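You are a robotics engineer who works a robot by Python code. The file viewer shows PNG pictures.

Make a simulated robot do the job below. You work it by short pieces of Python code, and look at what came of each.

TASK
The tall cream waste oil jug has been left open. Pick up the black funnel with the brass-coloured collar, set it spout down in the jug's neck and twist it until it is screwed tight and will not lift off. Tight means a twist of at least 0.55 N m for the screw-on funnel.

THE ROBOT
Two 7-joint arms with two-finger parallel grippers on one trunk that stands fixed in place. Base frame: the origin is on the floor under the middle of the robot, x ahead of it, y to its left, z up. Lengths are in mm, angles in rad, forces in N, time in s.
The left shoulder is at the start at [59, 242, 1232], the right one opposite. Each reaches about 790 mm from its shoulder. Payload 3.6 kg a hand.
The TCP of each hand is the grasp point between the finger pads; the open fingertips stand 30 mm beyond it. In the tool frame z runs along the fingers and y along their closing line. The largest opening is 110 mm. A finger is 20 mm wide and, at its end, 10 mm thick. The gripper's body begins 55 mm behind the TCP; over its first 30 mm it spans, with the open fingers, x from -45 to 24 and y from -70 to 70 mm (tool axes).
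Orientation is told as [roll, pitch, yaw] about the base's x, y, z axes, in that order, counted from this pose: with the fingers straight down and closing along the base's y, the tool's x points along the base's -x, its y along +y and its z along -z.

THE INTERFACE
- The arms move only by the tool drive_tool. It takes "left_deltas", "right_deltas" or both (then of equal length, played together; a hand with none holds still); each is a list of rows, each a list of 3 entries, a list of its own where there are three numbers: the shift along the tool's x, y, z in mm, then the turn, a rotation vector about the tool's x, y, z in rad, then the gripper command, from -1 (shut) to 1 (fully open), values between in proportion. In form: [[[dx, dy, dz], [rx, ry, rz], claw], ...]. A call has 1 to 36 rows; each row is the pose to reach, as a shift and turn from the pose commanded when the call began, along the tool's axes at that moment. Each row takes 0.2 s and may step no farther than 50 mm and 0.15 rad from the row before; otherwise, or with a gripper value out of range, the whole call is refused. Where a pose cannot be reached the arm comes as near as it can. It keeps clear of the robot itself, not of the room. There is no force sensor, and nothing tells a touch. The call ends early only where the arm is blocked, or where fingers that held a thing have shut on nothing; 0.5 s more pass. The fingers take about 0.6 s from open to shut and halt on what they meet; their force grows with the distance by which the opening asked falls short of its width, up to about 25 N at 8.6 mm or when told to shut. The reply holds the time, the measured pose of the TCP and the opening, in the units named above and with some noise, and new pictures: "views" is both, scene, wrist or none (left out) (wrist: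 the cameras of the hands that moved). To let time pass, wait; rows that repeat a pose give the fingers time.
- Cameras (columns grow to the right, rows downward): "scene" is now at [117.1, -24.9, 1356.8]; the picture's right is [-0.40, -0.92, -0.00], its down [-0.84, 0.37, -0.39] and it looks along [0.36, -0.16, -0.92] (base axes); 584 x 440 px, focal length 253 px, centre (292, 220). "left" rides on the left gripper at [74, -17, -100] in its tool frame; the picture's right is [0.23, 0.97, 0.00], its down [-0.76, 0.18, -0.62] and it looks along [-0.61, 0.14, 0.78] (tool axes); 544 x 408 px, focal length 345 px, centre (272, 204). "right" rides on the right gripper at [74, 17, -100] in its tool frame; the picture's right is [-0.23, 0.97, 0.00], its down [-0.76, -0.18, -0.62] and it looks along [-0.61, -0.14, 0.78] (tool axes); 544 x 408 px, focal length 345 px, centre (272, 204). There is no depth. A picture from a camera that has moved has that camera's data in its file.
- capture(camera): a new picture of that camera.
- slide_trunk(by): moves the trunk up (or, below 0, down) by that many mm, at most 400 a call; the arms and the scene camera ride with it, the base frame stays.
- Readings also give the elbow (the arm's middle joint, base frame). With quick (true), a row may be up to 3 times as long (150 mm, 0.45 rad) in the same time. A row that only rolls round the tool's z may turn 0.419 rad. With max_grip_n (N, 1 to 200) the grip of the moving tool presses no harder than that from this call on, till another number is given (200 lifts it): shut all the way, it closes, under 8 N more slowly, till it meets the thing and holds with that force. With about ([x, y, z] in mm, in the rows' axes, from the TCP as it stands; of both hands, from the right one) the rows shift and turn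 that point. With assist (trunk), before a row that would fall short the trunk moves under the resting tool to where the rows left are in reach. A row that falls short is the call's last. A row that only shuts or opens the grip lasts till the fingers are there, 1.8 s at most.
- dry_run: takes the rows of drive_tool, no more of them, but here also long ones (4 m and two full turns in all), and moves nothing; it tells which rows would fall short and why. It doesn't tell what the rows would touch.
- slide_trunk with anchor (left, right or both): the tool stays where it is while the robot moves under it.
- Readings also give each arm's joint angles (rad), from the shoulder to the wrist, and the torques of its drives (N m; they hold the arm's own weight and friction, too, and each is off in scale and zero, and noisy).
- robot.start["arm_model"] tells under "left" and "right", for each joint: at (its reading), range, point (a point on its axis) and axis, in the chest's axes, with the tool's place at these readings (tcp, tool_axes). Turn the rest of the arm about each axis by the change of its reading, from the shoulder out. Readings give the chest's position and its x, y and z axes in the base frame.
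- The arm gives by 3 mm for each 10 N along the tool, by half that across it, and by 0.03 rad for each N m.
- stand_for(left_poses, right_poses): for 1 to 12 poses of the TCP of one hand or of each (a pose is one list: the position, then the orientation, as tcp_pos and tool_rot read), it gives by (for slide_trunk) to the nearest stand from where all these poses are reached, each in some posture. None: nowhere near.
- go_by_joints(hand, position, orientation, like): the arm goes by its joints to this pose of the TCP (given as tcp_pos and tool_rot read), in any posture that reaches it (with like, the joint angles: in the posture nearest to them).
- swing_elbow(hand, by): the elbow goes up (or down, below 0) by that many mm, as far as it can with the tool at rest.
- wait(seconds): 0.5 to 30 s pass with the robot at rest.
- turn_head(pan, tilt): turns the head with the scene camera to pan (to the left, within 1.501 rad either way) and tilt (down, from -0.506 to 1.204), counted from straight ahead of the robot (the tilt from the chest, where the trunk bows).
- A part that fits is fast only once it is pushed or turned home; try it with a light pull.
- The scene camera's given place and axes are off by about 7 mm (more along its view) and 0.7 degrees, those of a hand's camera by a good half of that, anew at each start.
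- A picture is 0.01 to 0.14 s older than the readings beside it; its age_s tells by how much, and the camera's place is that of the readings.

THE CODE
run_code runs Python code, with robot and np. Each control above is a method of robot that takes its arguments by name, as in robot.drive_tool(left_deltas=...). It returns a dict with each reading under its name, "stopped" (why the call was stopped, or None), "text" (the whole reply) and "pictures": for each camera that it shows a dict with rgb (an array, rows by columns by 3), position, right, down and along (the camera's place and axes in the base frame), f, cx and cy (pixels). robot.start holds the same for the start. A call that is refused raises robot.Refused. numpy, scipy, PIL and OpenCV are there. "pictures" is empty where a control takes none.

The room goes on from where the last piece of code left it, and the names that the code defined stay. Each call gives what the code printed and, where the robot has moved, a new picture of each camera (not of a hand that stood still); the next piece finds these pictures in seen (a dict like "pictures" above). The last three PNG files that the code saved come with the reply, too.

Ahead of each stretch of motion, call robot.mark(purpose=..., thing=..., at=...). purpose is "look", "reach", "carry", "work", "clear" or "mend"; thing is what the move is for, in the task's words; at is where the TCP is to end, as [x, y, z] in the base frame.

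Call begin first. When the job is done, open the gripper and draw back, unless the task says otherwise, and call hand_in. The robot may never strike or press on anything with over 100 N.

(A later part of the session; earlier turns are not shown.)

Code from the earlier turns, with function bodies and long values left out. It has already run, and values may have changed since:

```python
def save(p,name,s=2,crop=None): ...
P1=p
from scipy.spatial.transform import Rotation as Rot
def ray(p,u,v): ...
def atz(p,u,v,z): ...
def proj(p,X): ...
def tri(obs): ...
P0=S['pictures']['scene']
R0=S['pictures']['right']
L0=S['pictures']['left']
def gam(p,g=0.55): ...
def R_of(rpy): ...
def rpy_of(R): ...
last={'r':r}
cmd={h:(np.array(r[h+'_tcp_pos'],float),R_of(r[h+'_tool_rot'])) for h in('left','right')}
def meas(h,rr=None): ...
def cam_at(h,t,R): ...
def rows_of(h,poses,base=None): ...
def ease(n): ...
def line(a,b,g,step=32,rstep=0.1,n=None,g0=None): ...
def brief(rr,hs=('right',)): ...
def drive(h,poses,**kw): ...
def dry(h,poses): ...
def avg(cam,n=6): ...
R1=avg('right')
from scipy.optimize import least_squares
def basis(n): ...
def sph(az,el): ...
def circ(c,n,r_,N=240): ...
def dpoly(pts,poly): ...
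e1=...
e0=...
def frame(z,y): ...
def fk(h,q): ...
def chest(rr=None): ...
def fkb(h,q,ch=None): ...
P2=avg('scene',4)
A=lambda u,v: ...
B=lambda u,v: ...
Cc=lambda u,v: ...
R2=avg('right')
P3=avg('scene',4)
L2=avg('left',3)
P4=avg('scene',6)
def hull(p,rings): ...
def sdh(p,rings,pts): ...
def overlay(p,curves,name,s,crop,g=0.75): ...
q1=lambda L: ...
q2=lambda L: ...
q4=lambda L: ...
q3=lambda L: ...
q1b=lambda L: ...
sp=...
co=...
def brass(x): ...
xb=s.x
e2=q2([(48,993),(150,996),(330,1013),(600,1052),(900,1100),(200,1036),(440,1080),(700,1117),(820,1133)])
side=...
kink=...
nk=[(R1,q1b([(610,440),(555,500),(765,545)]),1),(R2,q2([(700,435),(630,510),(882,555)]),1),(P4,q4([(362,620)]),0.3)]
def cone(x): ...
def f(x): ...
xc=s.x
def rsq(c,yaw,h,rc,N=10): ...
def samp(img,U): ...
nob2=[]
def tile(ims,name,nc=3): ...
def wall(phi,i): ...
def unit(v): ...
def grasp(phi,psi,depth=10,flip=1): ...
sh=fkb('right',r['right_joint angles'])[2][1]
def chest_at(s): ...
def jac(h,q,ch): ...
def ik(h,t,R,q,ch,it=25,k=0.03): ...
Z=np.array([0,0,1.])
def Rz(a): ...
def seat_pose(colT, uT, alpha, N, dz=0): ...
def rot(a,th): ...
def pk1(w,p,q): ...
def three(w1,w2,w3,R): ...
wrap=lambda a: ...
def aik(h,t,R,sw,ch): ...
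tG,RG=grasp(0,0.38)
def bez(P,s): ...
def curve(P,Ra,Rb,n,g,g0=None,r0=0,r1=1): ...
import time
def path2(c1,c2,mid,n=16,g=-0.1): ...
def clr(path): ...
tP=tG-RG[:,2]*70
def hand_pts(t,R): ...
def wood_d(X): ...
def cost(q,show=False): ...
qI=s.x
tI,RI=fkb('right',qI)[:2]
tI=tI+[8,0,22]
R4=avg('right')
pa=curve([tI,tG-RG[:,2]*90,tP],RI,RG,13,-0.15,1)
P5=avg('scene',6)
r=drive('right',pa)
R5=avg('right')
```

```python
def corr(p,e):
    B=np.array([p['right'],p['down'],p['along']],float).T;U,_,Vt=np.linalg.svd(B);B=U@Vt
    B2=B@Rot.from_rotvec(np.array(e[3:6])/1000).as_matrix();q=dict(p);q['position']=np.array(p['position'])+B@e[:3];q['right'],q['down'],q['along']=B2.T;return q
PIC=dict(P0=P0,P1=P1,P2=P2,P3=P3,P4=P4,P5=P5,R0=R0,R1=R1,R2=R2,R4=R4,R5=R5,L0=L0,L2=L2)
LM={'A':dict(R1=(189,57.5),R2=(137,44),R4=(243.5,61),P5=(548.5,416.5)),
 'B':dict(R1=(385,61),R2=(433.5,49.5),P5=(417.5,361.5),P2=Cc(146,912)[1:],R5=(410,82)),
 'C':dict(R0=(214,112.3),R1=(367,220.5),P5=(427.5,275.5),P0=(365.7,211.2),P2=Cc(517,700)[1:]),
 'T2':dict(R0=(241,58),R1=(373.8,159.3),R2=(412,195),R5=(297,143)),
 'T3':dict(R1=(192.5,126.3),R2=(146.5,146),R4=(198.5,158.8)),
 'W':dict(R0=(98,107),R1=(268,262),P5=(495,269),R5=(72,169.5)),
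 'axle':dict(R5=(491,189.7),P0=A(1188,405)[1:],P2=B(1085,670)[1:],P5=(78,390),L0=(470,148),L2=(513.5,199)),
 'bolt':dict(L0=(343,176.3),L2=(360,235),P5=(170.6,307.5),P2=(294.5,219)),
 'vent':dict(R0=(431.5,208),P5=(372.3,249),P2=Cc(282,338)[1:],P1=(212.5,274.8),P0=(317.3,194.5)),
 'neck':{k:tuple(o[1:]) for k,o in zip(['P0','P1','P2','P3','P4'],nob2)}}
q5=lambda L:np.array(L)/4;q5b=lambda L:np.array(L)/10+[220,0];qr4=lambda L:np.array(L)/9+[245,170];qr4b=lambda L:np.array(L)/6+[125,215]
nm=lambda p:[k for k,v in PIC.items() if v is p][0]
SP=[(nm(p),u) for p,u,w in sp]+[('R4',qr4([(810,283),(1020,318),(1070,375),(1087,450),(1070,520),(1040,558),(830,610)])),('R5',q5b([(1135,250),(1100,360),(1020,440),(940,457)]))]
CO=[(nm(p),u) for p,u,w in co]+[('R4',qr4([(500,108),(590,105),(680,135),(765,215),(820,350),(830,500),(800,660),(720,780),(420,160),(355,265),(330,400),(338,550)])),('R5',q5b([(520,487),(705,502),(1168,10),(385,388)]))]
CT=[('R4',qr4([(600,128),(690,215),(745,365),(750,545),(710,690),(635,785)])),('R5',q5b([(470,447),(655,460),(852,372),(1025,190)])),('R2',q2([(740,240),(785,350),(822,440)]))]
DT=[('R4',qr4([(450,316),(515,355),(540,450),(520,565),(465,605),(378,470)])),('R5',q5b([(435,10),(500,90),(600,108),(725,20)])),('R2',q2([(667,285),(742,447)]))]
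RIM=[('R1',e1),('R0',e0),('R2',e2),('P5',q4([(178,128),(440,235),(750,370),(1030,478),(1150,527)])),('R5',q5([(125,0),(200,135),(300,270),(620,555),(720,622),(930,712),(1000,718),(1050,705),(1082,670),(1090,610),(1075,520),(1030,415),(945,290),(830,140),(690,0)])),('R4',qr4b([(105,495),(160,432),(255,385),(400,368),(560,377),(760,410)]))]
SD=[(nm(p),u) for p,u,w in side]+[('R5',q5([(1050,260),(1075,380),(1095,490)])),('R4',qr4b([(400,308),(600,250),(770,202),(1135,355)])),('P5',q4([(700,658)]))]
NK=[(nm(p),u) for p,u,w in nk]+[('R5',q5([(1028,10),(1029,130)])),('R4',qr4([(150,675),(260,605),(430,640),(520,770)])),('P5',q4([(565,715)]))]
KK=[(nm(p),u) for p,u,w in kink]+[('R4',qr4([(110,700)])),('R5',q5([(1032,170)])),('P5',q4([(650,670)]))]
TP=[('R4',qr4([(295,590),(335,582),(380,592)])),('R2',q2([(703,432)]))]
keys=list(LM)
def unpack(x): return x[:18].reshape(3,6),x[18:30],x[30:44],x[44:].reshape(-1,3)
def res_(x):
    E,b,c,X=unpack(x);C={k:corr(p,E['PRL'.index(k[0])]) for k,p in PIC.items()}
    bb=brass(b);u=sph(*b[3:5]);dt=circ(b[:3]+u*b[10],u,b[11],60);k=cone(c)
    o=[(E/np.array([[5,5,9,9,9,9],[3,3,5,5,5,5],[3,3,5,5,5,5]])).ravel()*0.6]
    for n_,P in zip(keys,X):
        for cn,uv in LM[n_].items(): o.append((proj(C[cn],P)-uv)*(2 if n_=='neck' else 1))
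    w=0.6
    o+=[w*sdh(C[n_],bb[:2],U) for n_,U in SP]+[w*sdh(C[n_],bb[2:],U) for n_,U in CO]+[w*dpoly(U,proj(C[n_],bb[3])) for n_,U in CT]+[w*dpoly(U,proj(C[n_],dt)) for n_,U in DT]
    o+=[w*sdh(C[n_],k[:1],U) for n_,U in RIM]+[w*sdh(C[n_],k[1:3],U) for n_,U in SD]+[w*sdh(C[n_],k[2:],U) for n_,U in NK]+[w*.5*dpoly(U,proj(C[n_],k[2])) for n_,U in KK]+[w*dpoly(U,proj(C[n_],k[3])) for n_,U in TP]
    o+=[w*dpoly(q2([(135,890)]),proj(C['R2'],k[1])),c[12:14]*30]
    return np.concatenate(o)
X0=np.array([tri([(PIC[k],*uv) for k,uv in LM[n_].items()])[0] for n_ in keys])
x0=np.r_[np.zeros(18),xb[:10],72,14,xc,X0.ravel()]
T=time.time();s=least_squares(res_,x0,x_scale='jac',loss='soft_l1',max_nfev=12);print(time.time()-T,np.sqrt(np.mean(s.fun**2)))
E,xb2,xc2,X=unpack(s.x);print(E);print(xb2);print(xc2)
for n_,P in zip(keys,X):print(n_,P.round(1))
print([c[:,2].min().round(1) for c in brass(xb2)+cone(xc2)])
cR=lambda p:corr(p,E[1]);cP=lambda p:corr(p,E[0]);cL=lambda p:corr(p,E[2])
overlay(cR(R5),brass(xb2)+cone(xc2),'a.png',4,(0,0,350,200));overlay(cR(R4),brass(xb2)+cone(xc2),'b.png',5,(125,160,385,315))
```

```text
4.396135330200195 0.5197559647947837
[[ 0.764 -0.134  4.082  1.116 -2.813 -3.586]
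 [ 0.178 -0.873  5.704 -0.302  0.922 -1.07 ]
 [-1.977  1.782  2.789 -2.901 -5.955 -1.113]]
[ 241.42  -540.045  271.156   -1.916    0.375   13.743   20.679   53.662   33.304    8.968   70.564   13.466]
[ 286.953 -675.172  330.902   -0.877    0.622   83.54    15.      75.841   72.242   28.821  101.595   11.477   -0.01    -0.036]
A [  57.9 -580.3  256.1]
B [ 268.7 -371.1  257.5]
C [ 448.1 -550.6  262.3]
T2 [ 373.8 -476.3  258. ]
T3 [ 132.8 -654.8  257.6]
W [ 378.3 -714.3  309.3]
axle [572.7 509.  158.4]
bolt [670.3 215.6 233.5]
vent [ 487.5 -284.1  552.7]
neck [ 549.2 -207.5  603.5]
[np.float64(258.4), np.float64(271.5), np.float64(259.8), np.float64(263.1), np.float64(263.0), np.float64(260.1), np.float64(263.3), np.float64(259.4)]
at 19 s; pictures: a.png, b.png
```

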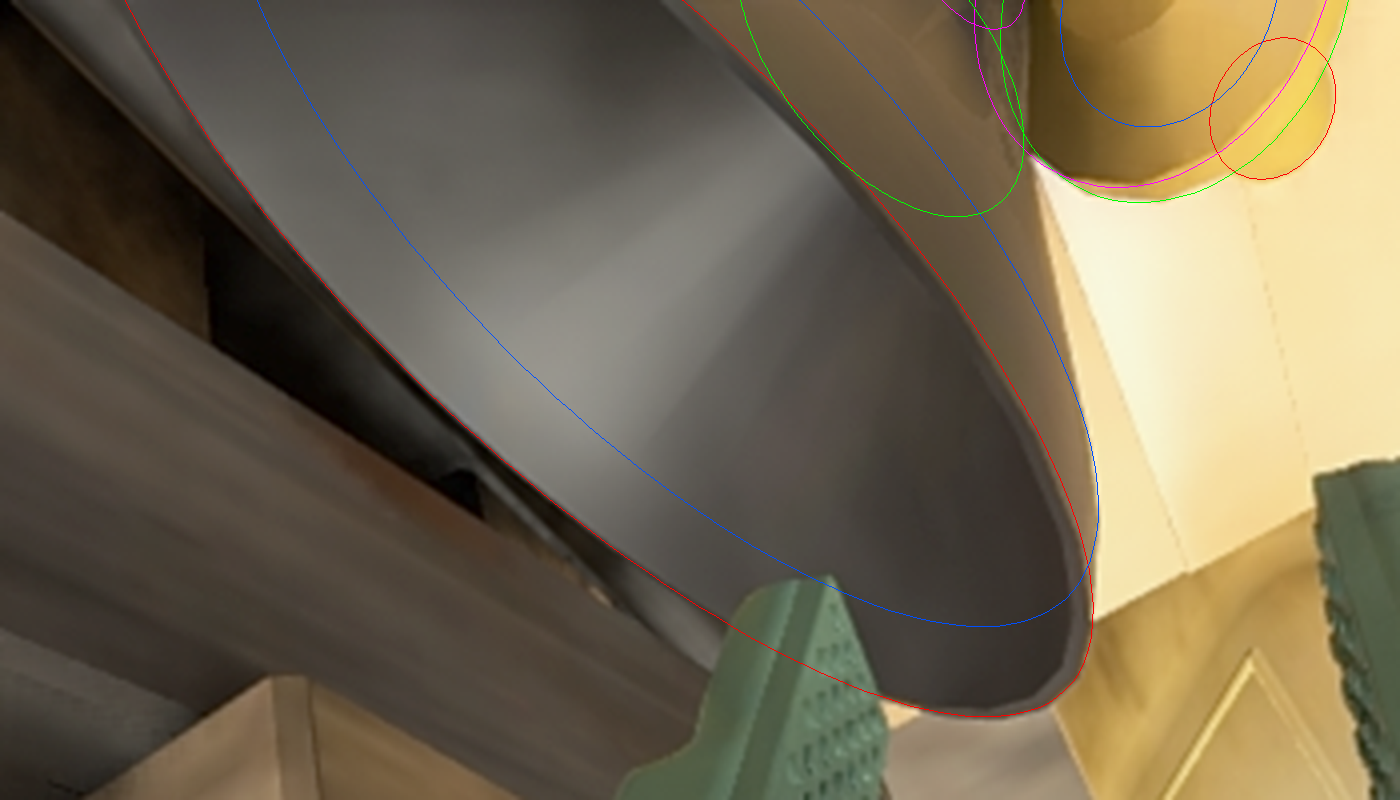

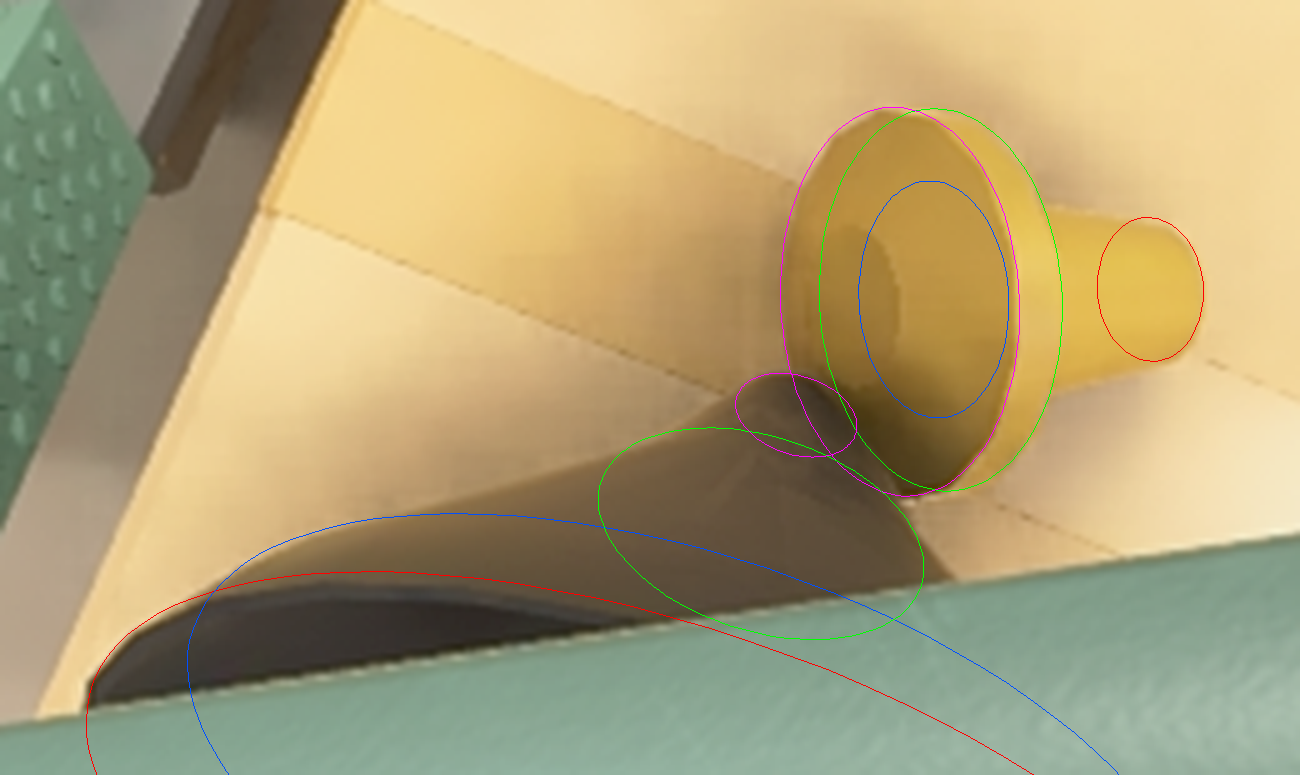

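```python
xb,xc=xb2,xc2;N0=X[keys.index('neck')].copy()
uF=sph(*xb[3:5]);tipF=xb[:3].copy();colF=tipF+uF*xb[7]
nC=sph(*xc[3:5]);aC,bC,_=basis(nC);KC=[c[:-1].mean(0) for c in cone(xc)];rC=[xc[5],xc[7],xc[9],xc[11]]
tG,RG=grasp(0,0.38,depth=10);tG=tG-RG[:,1]*0.7
print(tG,rpy_of(RG),np.linalg.norm(tG-RG[:,2]*190-sh))
pa=line(cmd['right'],(tG,RG),-0.15,n=5)+[(tG,RG,-0.15)]
d_=dry('right',pa)
if 'every row' in d_['text']:
    robot.mark(purpose="reach",thing="black funnel with the brass-coloured collar",at=tG.tolist())
    r=drive('right',pa)
    R6=avg('right',3);overlay(cR(R6),brass(xb)+cone(xc),'a.png',2.5,(0,0,544,408),0.65)
```

```text
[ 251.272 -637.928  388.419] [ 0.352 -0.366  0.563] 588.3969685608282
every row is in reach
clock 20.2 stopped None
right [250.9, -637.0, 387.4] [0.357, -0.364, 0.558] w 47.0 
 q [0.061, 1.018, 0.094, 0.646, 2.388, -1.599, -1.382] 
 tau [-1.14, 13.8, 3.67, -0.28, 0.15, -0.12, -0.02] elbow [150.2, -508.6, 725.4]
chest [182.5, 0.0, 895.1] [0.8624, 0.0002, -0.5062] [-7.0, 756.0]
at 20 s; pictures: scene, right, a.png
```

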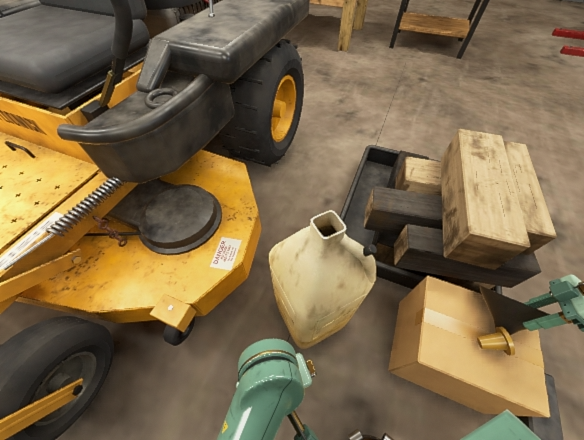

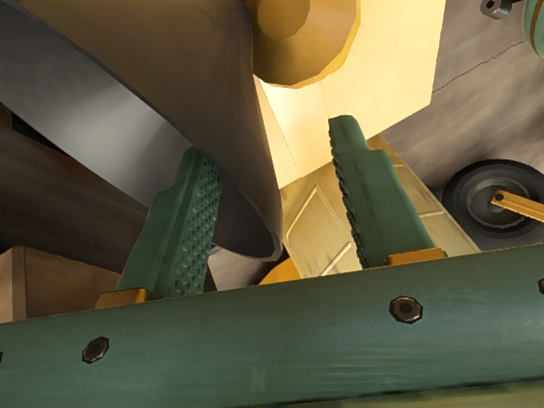

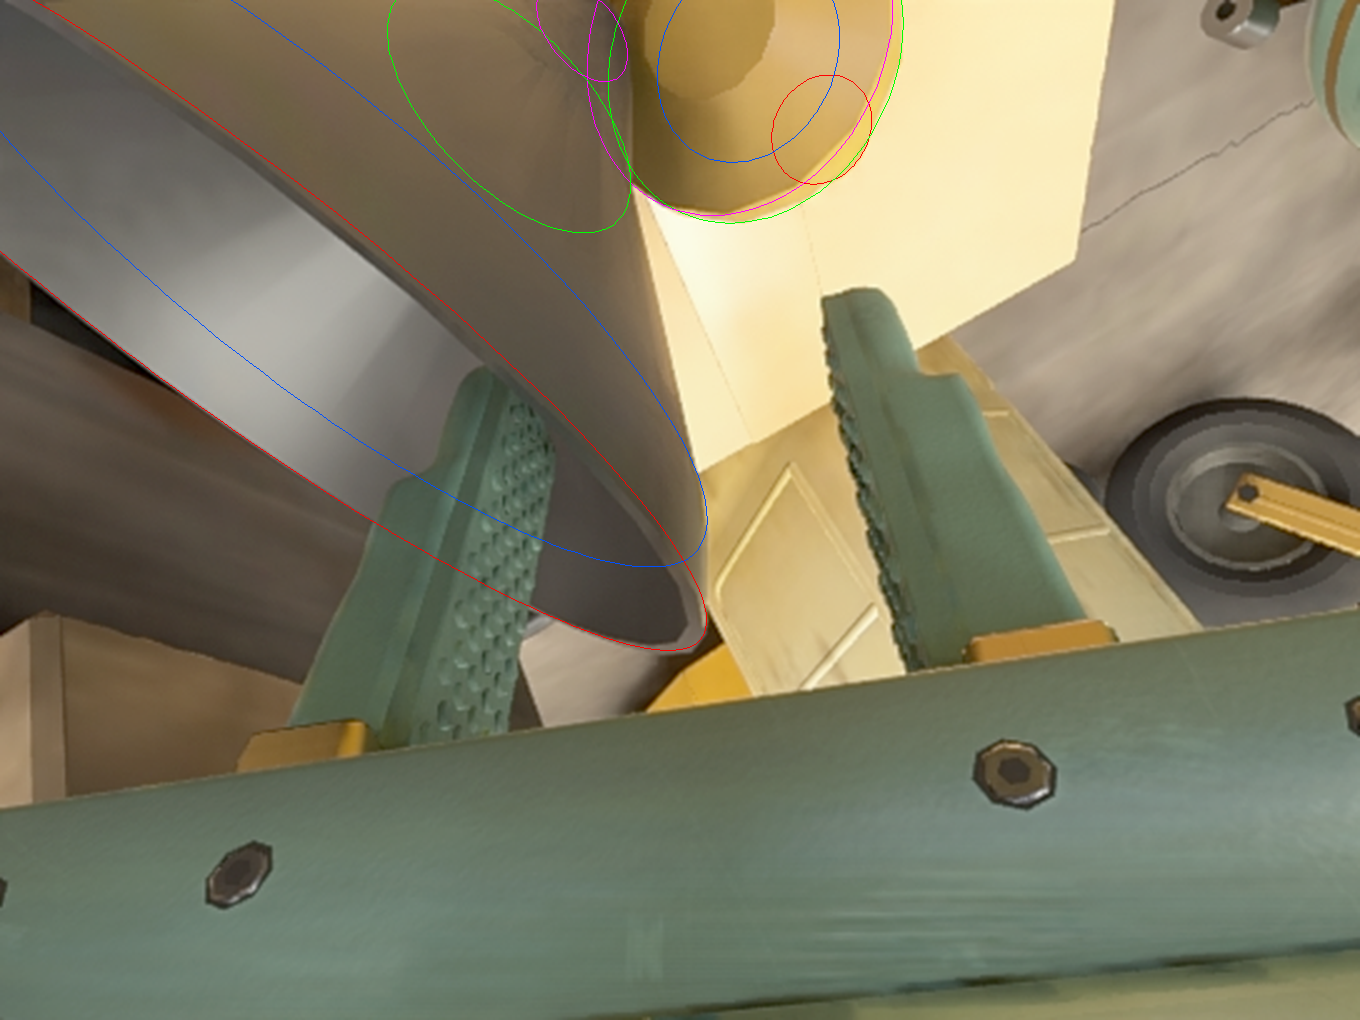

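```python
r=drive('right',[(tG,RG,-1)])
R7=avg('right',3)
t1=tG+np.array([6,-8,28.])
robot.mark(purpose="carry",thing="black funnel with the brass-coloured collar",at=t1.tolist())
r=drive('right',line((tG,RG),(t1,RG),-1,n=3))
R8=avg('right',4);P6=avg('scene',4)
overlay(cR(R7),brass(xb)+cone(xc),'a.png',2,(0,0,544,408),0.65)
save(gam(R8,.65),'b.png',2);save(gam(P6,0.65),'c.png',9,(465,265,584,375))
```

```text
clock 20.7 stopped None
right [249.9, -637.8, 389.0] [0.351, -0.364, 0.561] w 7.6 
 q [0.047, 1.018, 0.103, 0.654, 2.391, -1.59, -1.388] 
 tau [-1.27, 13.2, 3.92, -0.42, 0.07, -0.12, 0.0] elbow [149.9, -508.3, 729.0]
chest [182.3, 0.1, 895.2] [0.8625, 0.0001, -0.506] [-7.0, 756.0]
clock 21.9 stopped None
right [256.8, -646.2, 417.0] [0.351, -0.363, 0.56] w 7.5 
 q [-0.073, 1.075, 0.176, 0.752, 2.45, -1.607, -1.325] 
 tau [-0.59, 12.61, 4.27, -0.71, 0.2, -0.24, -0.08] elbow [141.3, -519.8, 748.2]
chest [182.4, 0.0, 895.1] [0.8625, 0.0002, -0.5061] [-7.0, 756.0]
at 22 s; pictures: scene, right, a.png, b.png, c.png
```

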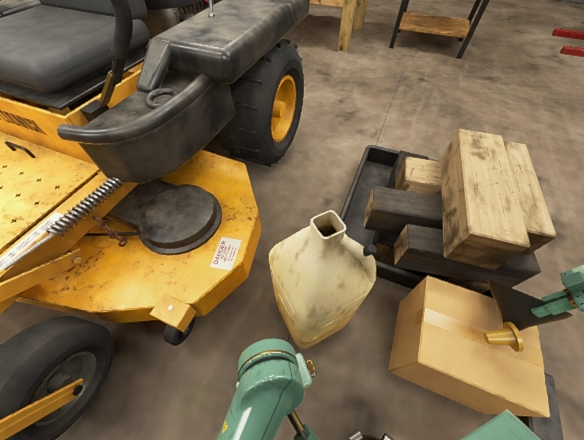

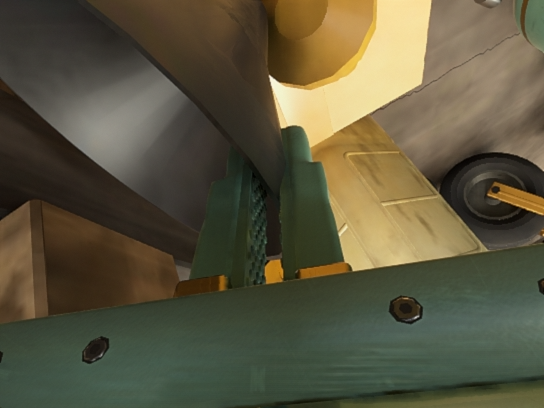

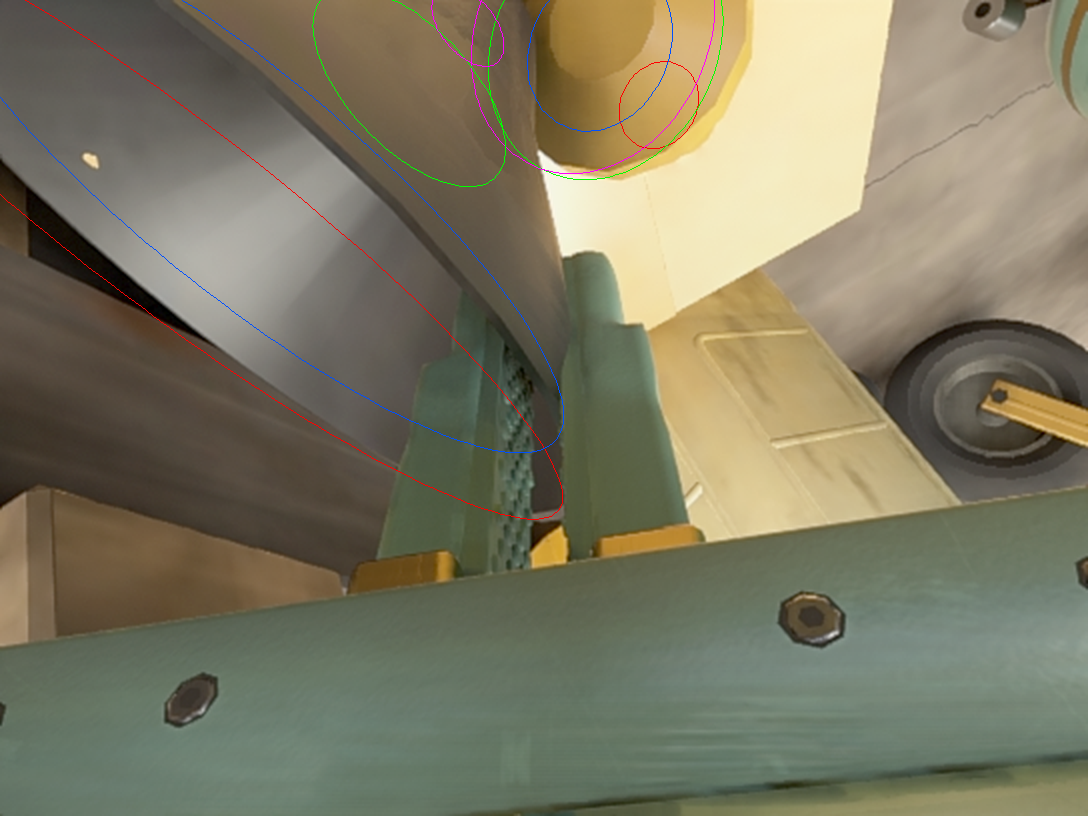

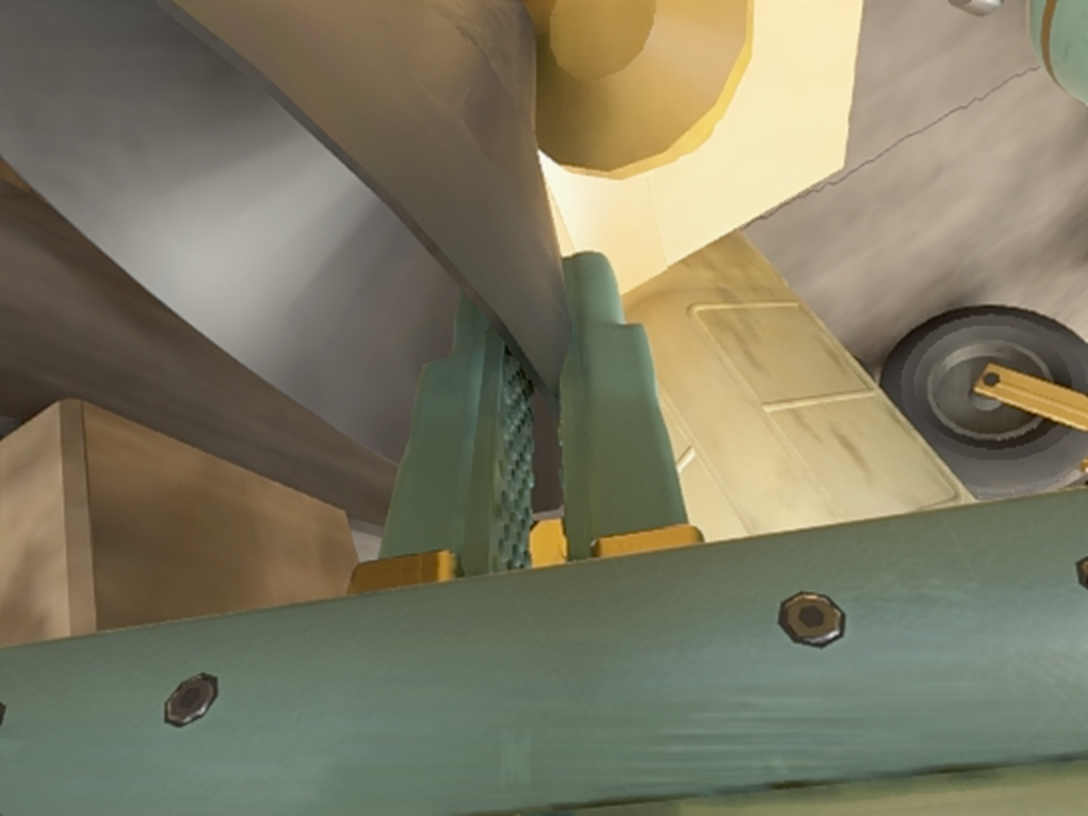

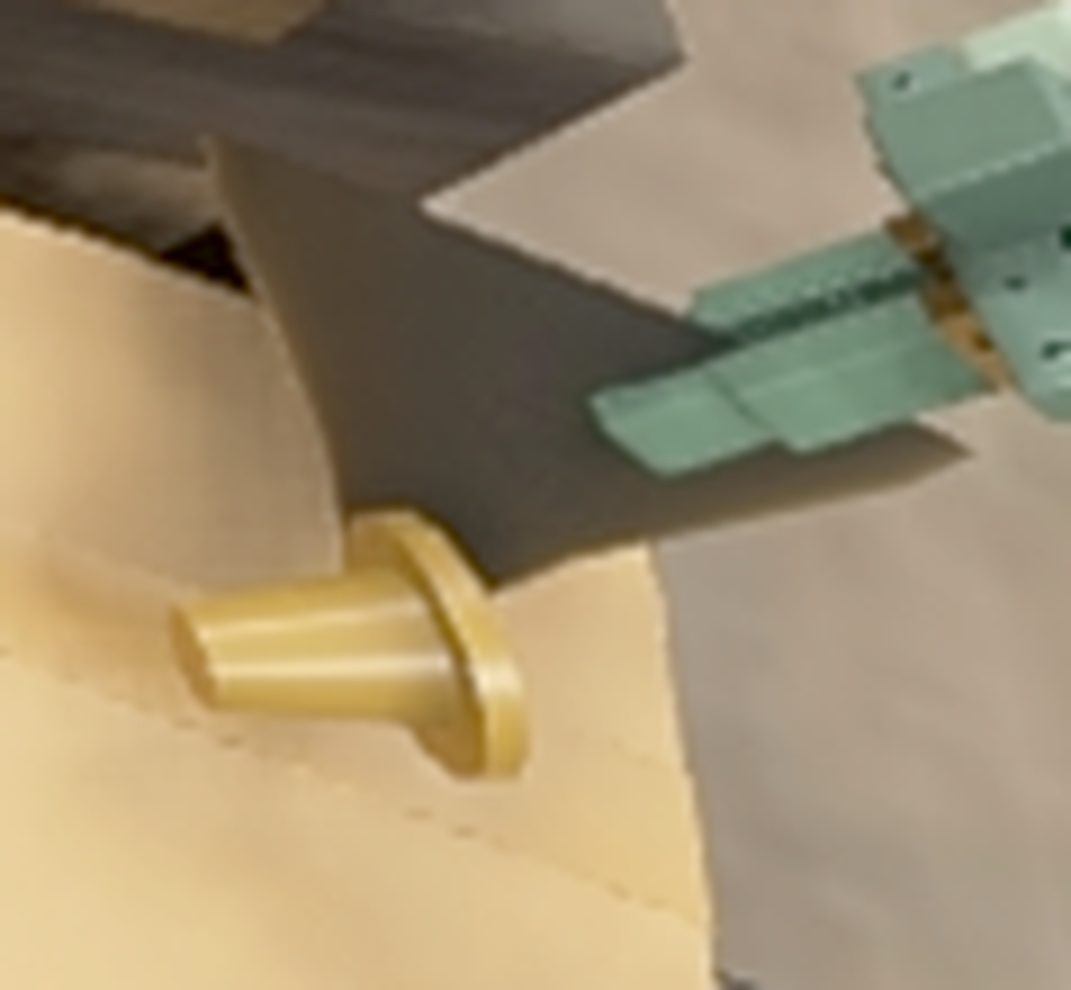

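```python
save(gam(R8,0.6),'a.png',4,(0,0,340,270))
save(gam(R8,0.7),'b.png',10,(250,0,385,100))
```

```text
at 22 s; pictures: a.png, b.png
```

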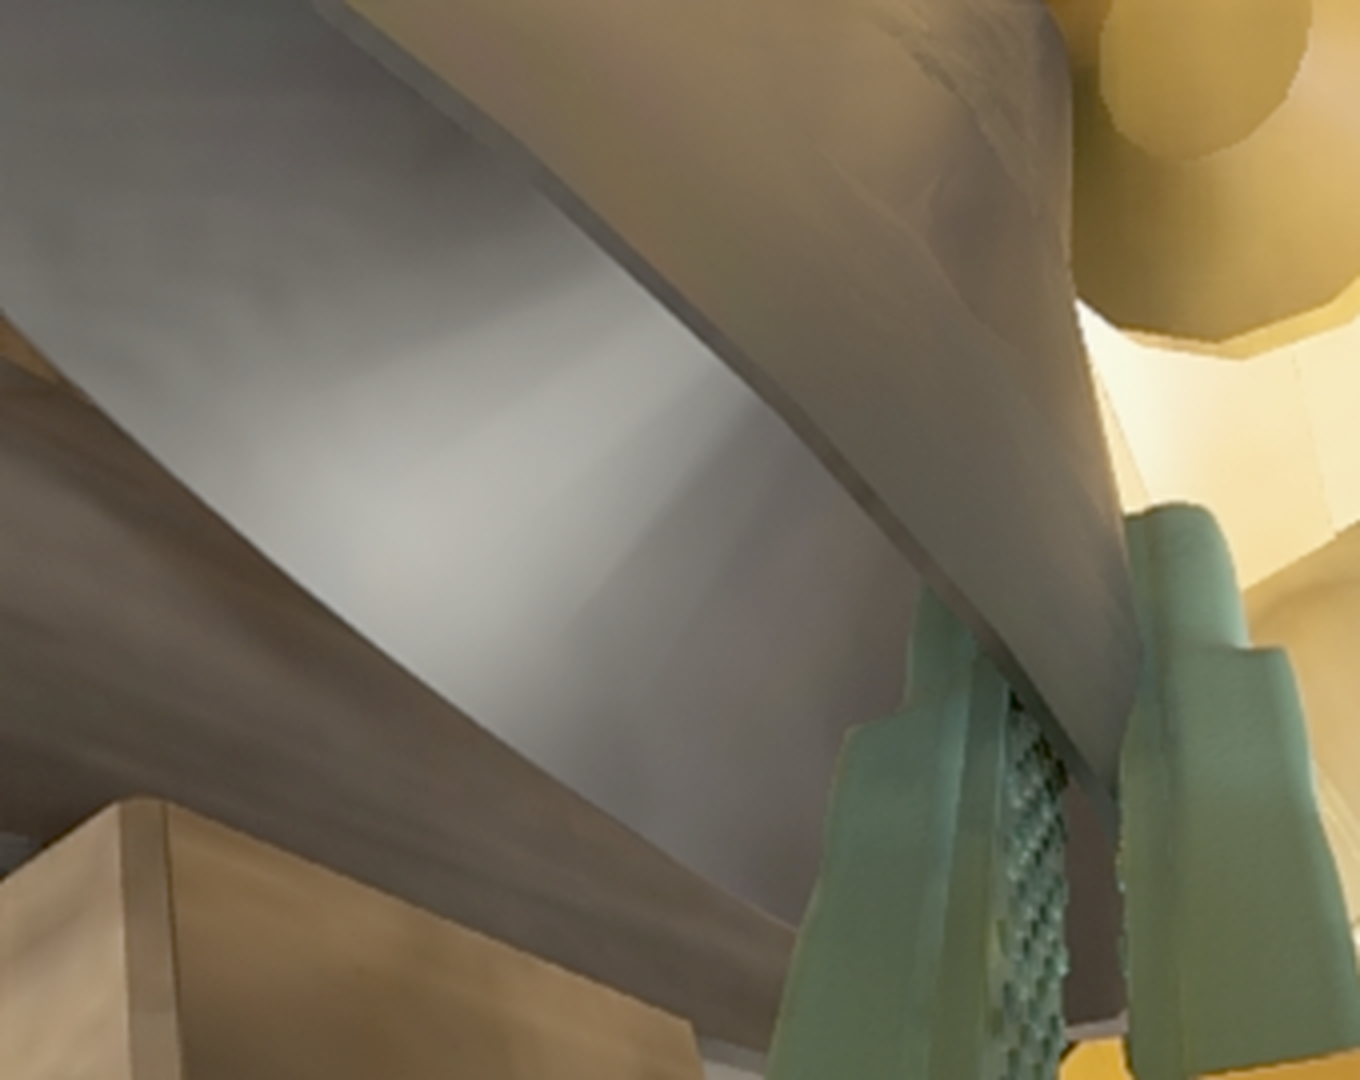

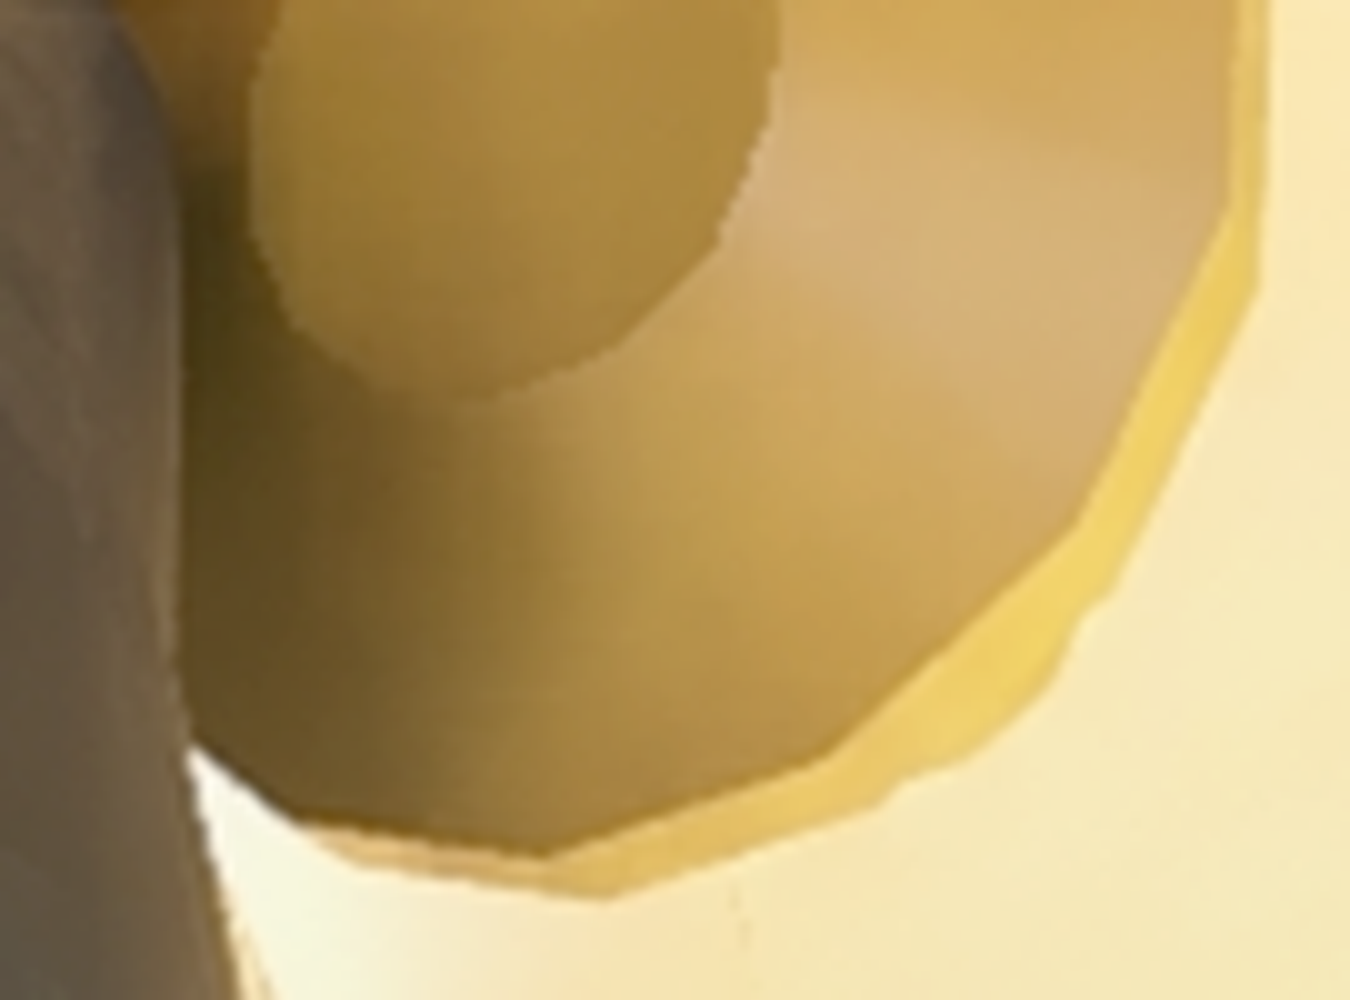

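```python
RF=frame(uF,np.cross(uF,nC))   # funnel frame: z up the spout axis, x toward the lean of the cone
RINGS=[(c-colF)@RF for c in brass(xb)+[circ(tipF+uF*xb[10],uF,xb[11],60)]+cone(xc)]
print([c[:-1].mean(0).round(1) for c in RINGS])
def rings_at(o,R): return [o+c@R.T for c in RINGS]
a8=lambda L:np.array(L)/4;b8=lambda L:np.array(L)/10+[250,0];p6=lambda L:np.array(L)/9+[465,265]
OBS=[(cR(R8),[5],a8([(0,310),(100,410),(300,585),(500,745),(780,925),(345,0),(520,140),(790,398),(1000,640),(1110,800)]),1),
 (cR(R8),[3],b8([(300,822),(548,858),(825,755),(1072,528),(1228,210)]),1),(cR(R8),[2],b8([(358,865),(608,900),(878,803),(1110,595),(1260,290)]),1),
 (cR(R8),[4],b8([(255,100),(252,220),(297,325),(385,388),(490,400),(615,350),(720,245),(775,110)]),1),(cR(R8),[0],b8([(965,762),(1045,690)]),1),
 (cR(R8),[7,8],b8([(180,250),(180,500)]),.7),(cR(R8),[6,7],a8([(1095,380),(1122,500)]),.7),
 (cP(P6),[0,1],p6([(330,572),(172,605),(175,660),(212,708),(390,722)]),1),(cP(P6),[2,3],p6([(352,516),(410,510),(480,590),(525,700),(520,772),(460,777)]),1),
 (cP(P6),[5],p6([(205,137),(425,208),(680,315),(972,453)]),1),(cP(P6),[6,7],p6([(250,290),(320,430),(650,540),(880,487)]),1)]
def fit_pose(OBS,o0,R0_):
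    def f(x):
        rg=rings_at(o0+x[:3],Rot.from_rotvec(x[3:]/100).as_matrix()@R0_)
        return np.concatenate([w*sdh(p,[rg[i] for i in I],U) for p,I,U,w in OBS])
    s=least_squares(f,np.zeros(6),loss='soft_l1',diff_step=None);print('rms',np.sqrt(np.mean(s.fun**2)),s.x,'sd',np.sqrt(np.diag(np.linalg.inv(s.jac.T@s.jac))))
    return o0+s.x[:3],Rot.from_rotvec(s.x[3:]/100).as_matrix()@R0_
o,Rf=fit_pose(OBS,colF+[0,0,30],RF)
t,R=meas('right');colT=R.T@(o-t);RFT=R.T@Rf;uT=RFT[:,2];print(colT,uT,np.degrees(np.arccos(-uT[2])))
overlay(cR(R8),rings_at(o,Rf),'a.png',3,(0,0,400,270),.6);overlay(cP(P6),rings_at(o,Rf),'b.png',9,(465,265,584,375))
t_,R_=seat_pose(colT,uT,np.radians(230),N0);print(t_,rpy_of(R_),t_-R_[:,2]*190,'cone az',np.degrees(np.arctan2(*(R_@RFT)[1::-1,0])))
```

```text
[array([  0. ,  -0. , -53.7]), array([ 0.,  0., -0.]), array([-0.,  0., -0.]), array([ 0., -0.,  9.]), array([ 0. ,  0. , 16.9]), array([ 84.5, -30.3,  72.2]), array([ 72.6, -30.9,  63.1]), array([ 27. , -32.9,  28.5]), array([  3.7, -34. ,  10.7])]
rms 0.6022390286391983 [ 4.235 -3.038  3.053  3.322 -0.129 -4.177] sd [0.3   0.283 0.349 0.615 0.812 0.656]
[ 27.426  27.961 105.266] [ 0.593 -0.318 -0.74 ] 42.30247022561018
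[ 477.397 -257.462  674.015] [-0.406  0.635 -2.717] [ 414.048 -368.546  814.54 ] cone az -174.13257035164554
at 22 s; pictures: a.png, b.png
```

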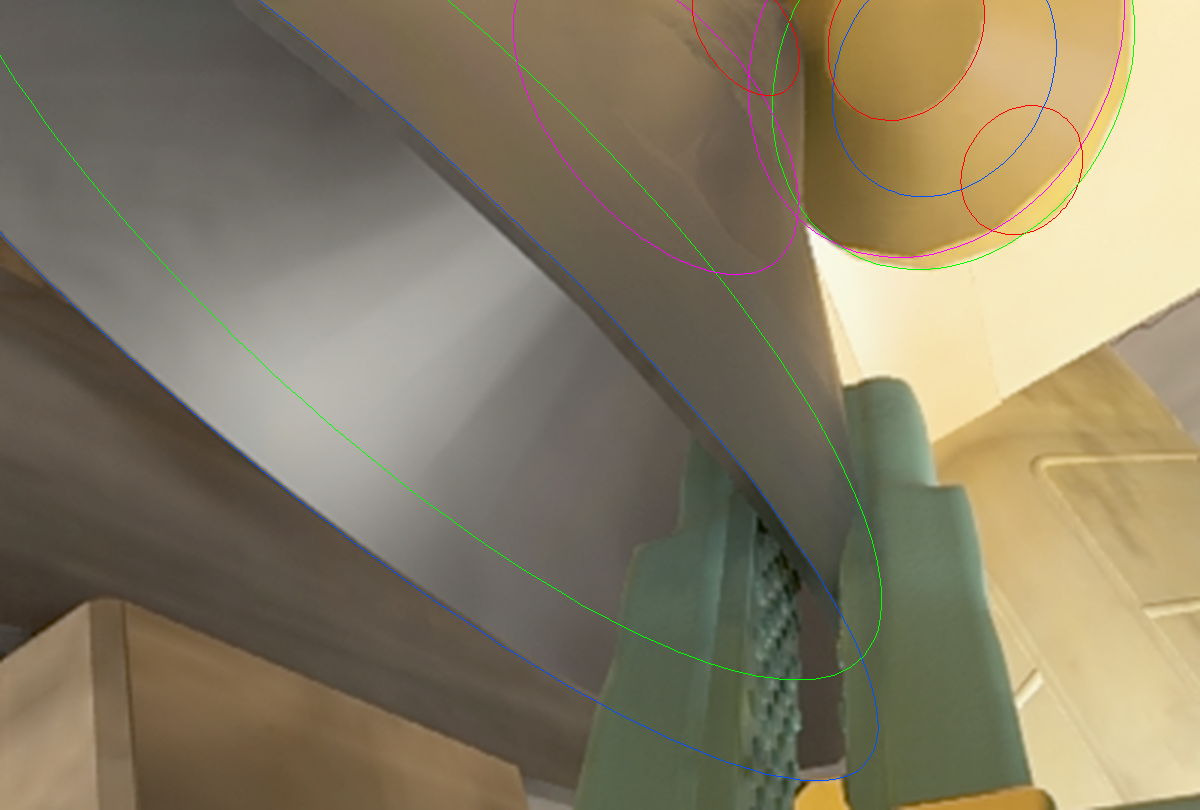

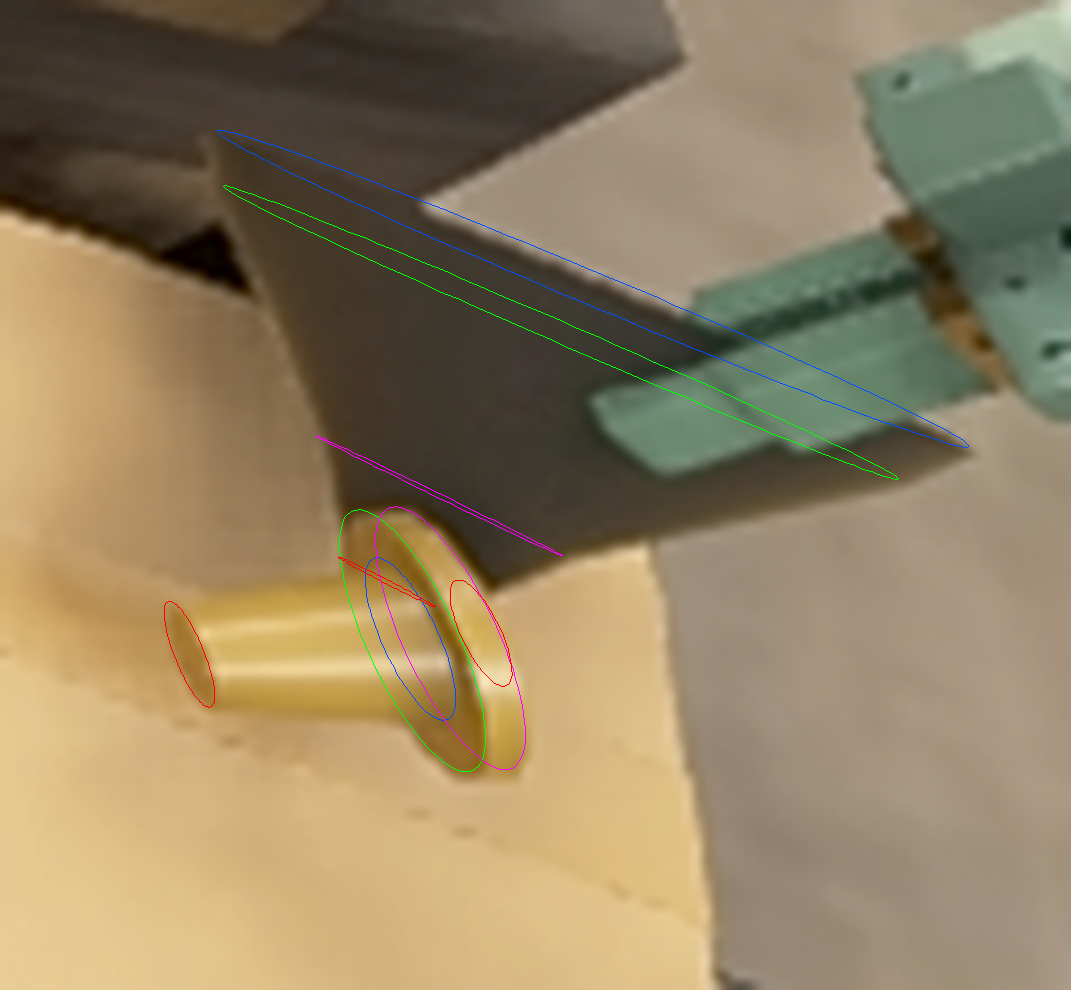

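```python
robot.mark(purpose="carry",thing="black funnel with the brass-coloured collar",at=(cmd['right'][0]+Z*150).tolist())
r=robot.slide_trunk(by=150);last['r']=r;brief(r,('left','right'))
for h in cmd: cmd[h]=meas(h)
R9=avg('right',3)
def held(h='right',pose=None):
    t,R=pose or meas(h);return rings_at(t+R@colT,R@RFT)
overlay(cR(R9),held(),'a.png',2,(0,0,544,408),.6)
```

```text
clock 24.3 stopped None
left [348.4, -18.8, 591.7] [0.002, 0.002, -0.002] w 110.2 
 q [0.319, -0.105, -0.817, 1.768, 0.813, -2.358, 1.681] 
 tau [4.34, -7.41, -0.76, 3.87, 0.03, -0.05, -0.02] elbow [151.1, 187.1, 730.4]
right [257.8, -646.2, 565.7] [0.356, -0.363, 0.559] w 7.5 
 q [0.134, 0.963, 0.304, 0.602, 2.054, -1.84, -1.147] 
 tau [1.59, 15.45, 4.17, 2.3, 0.37, -0.2, 0.0] elbow [123.8, -503.1, 870.3]
chest [111.1, -0.1, 1042.9] [0.9527, 0.0002, -0.304] [-157.0, 606.0]
at 24 s; pictures: scene, right, left, a.png
```

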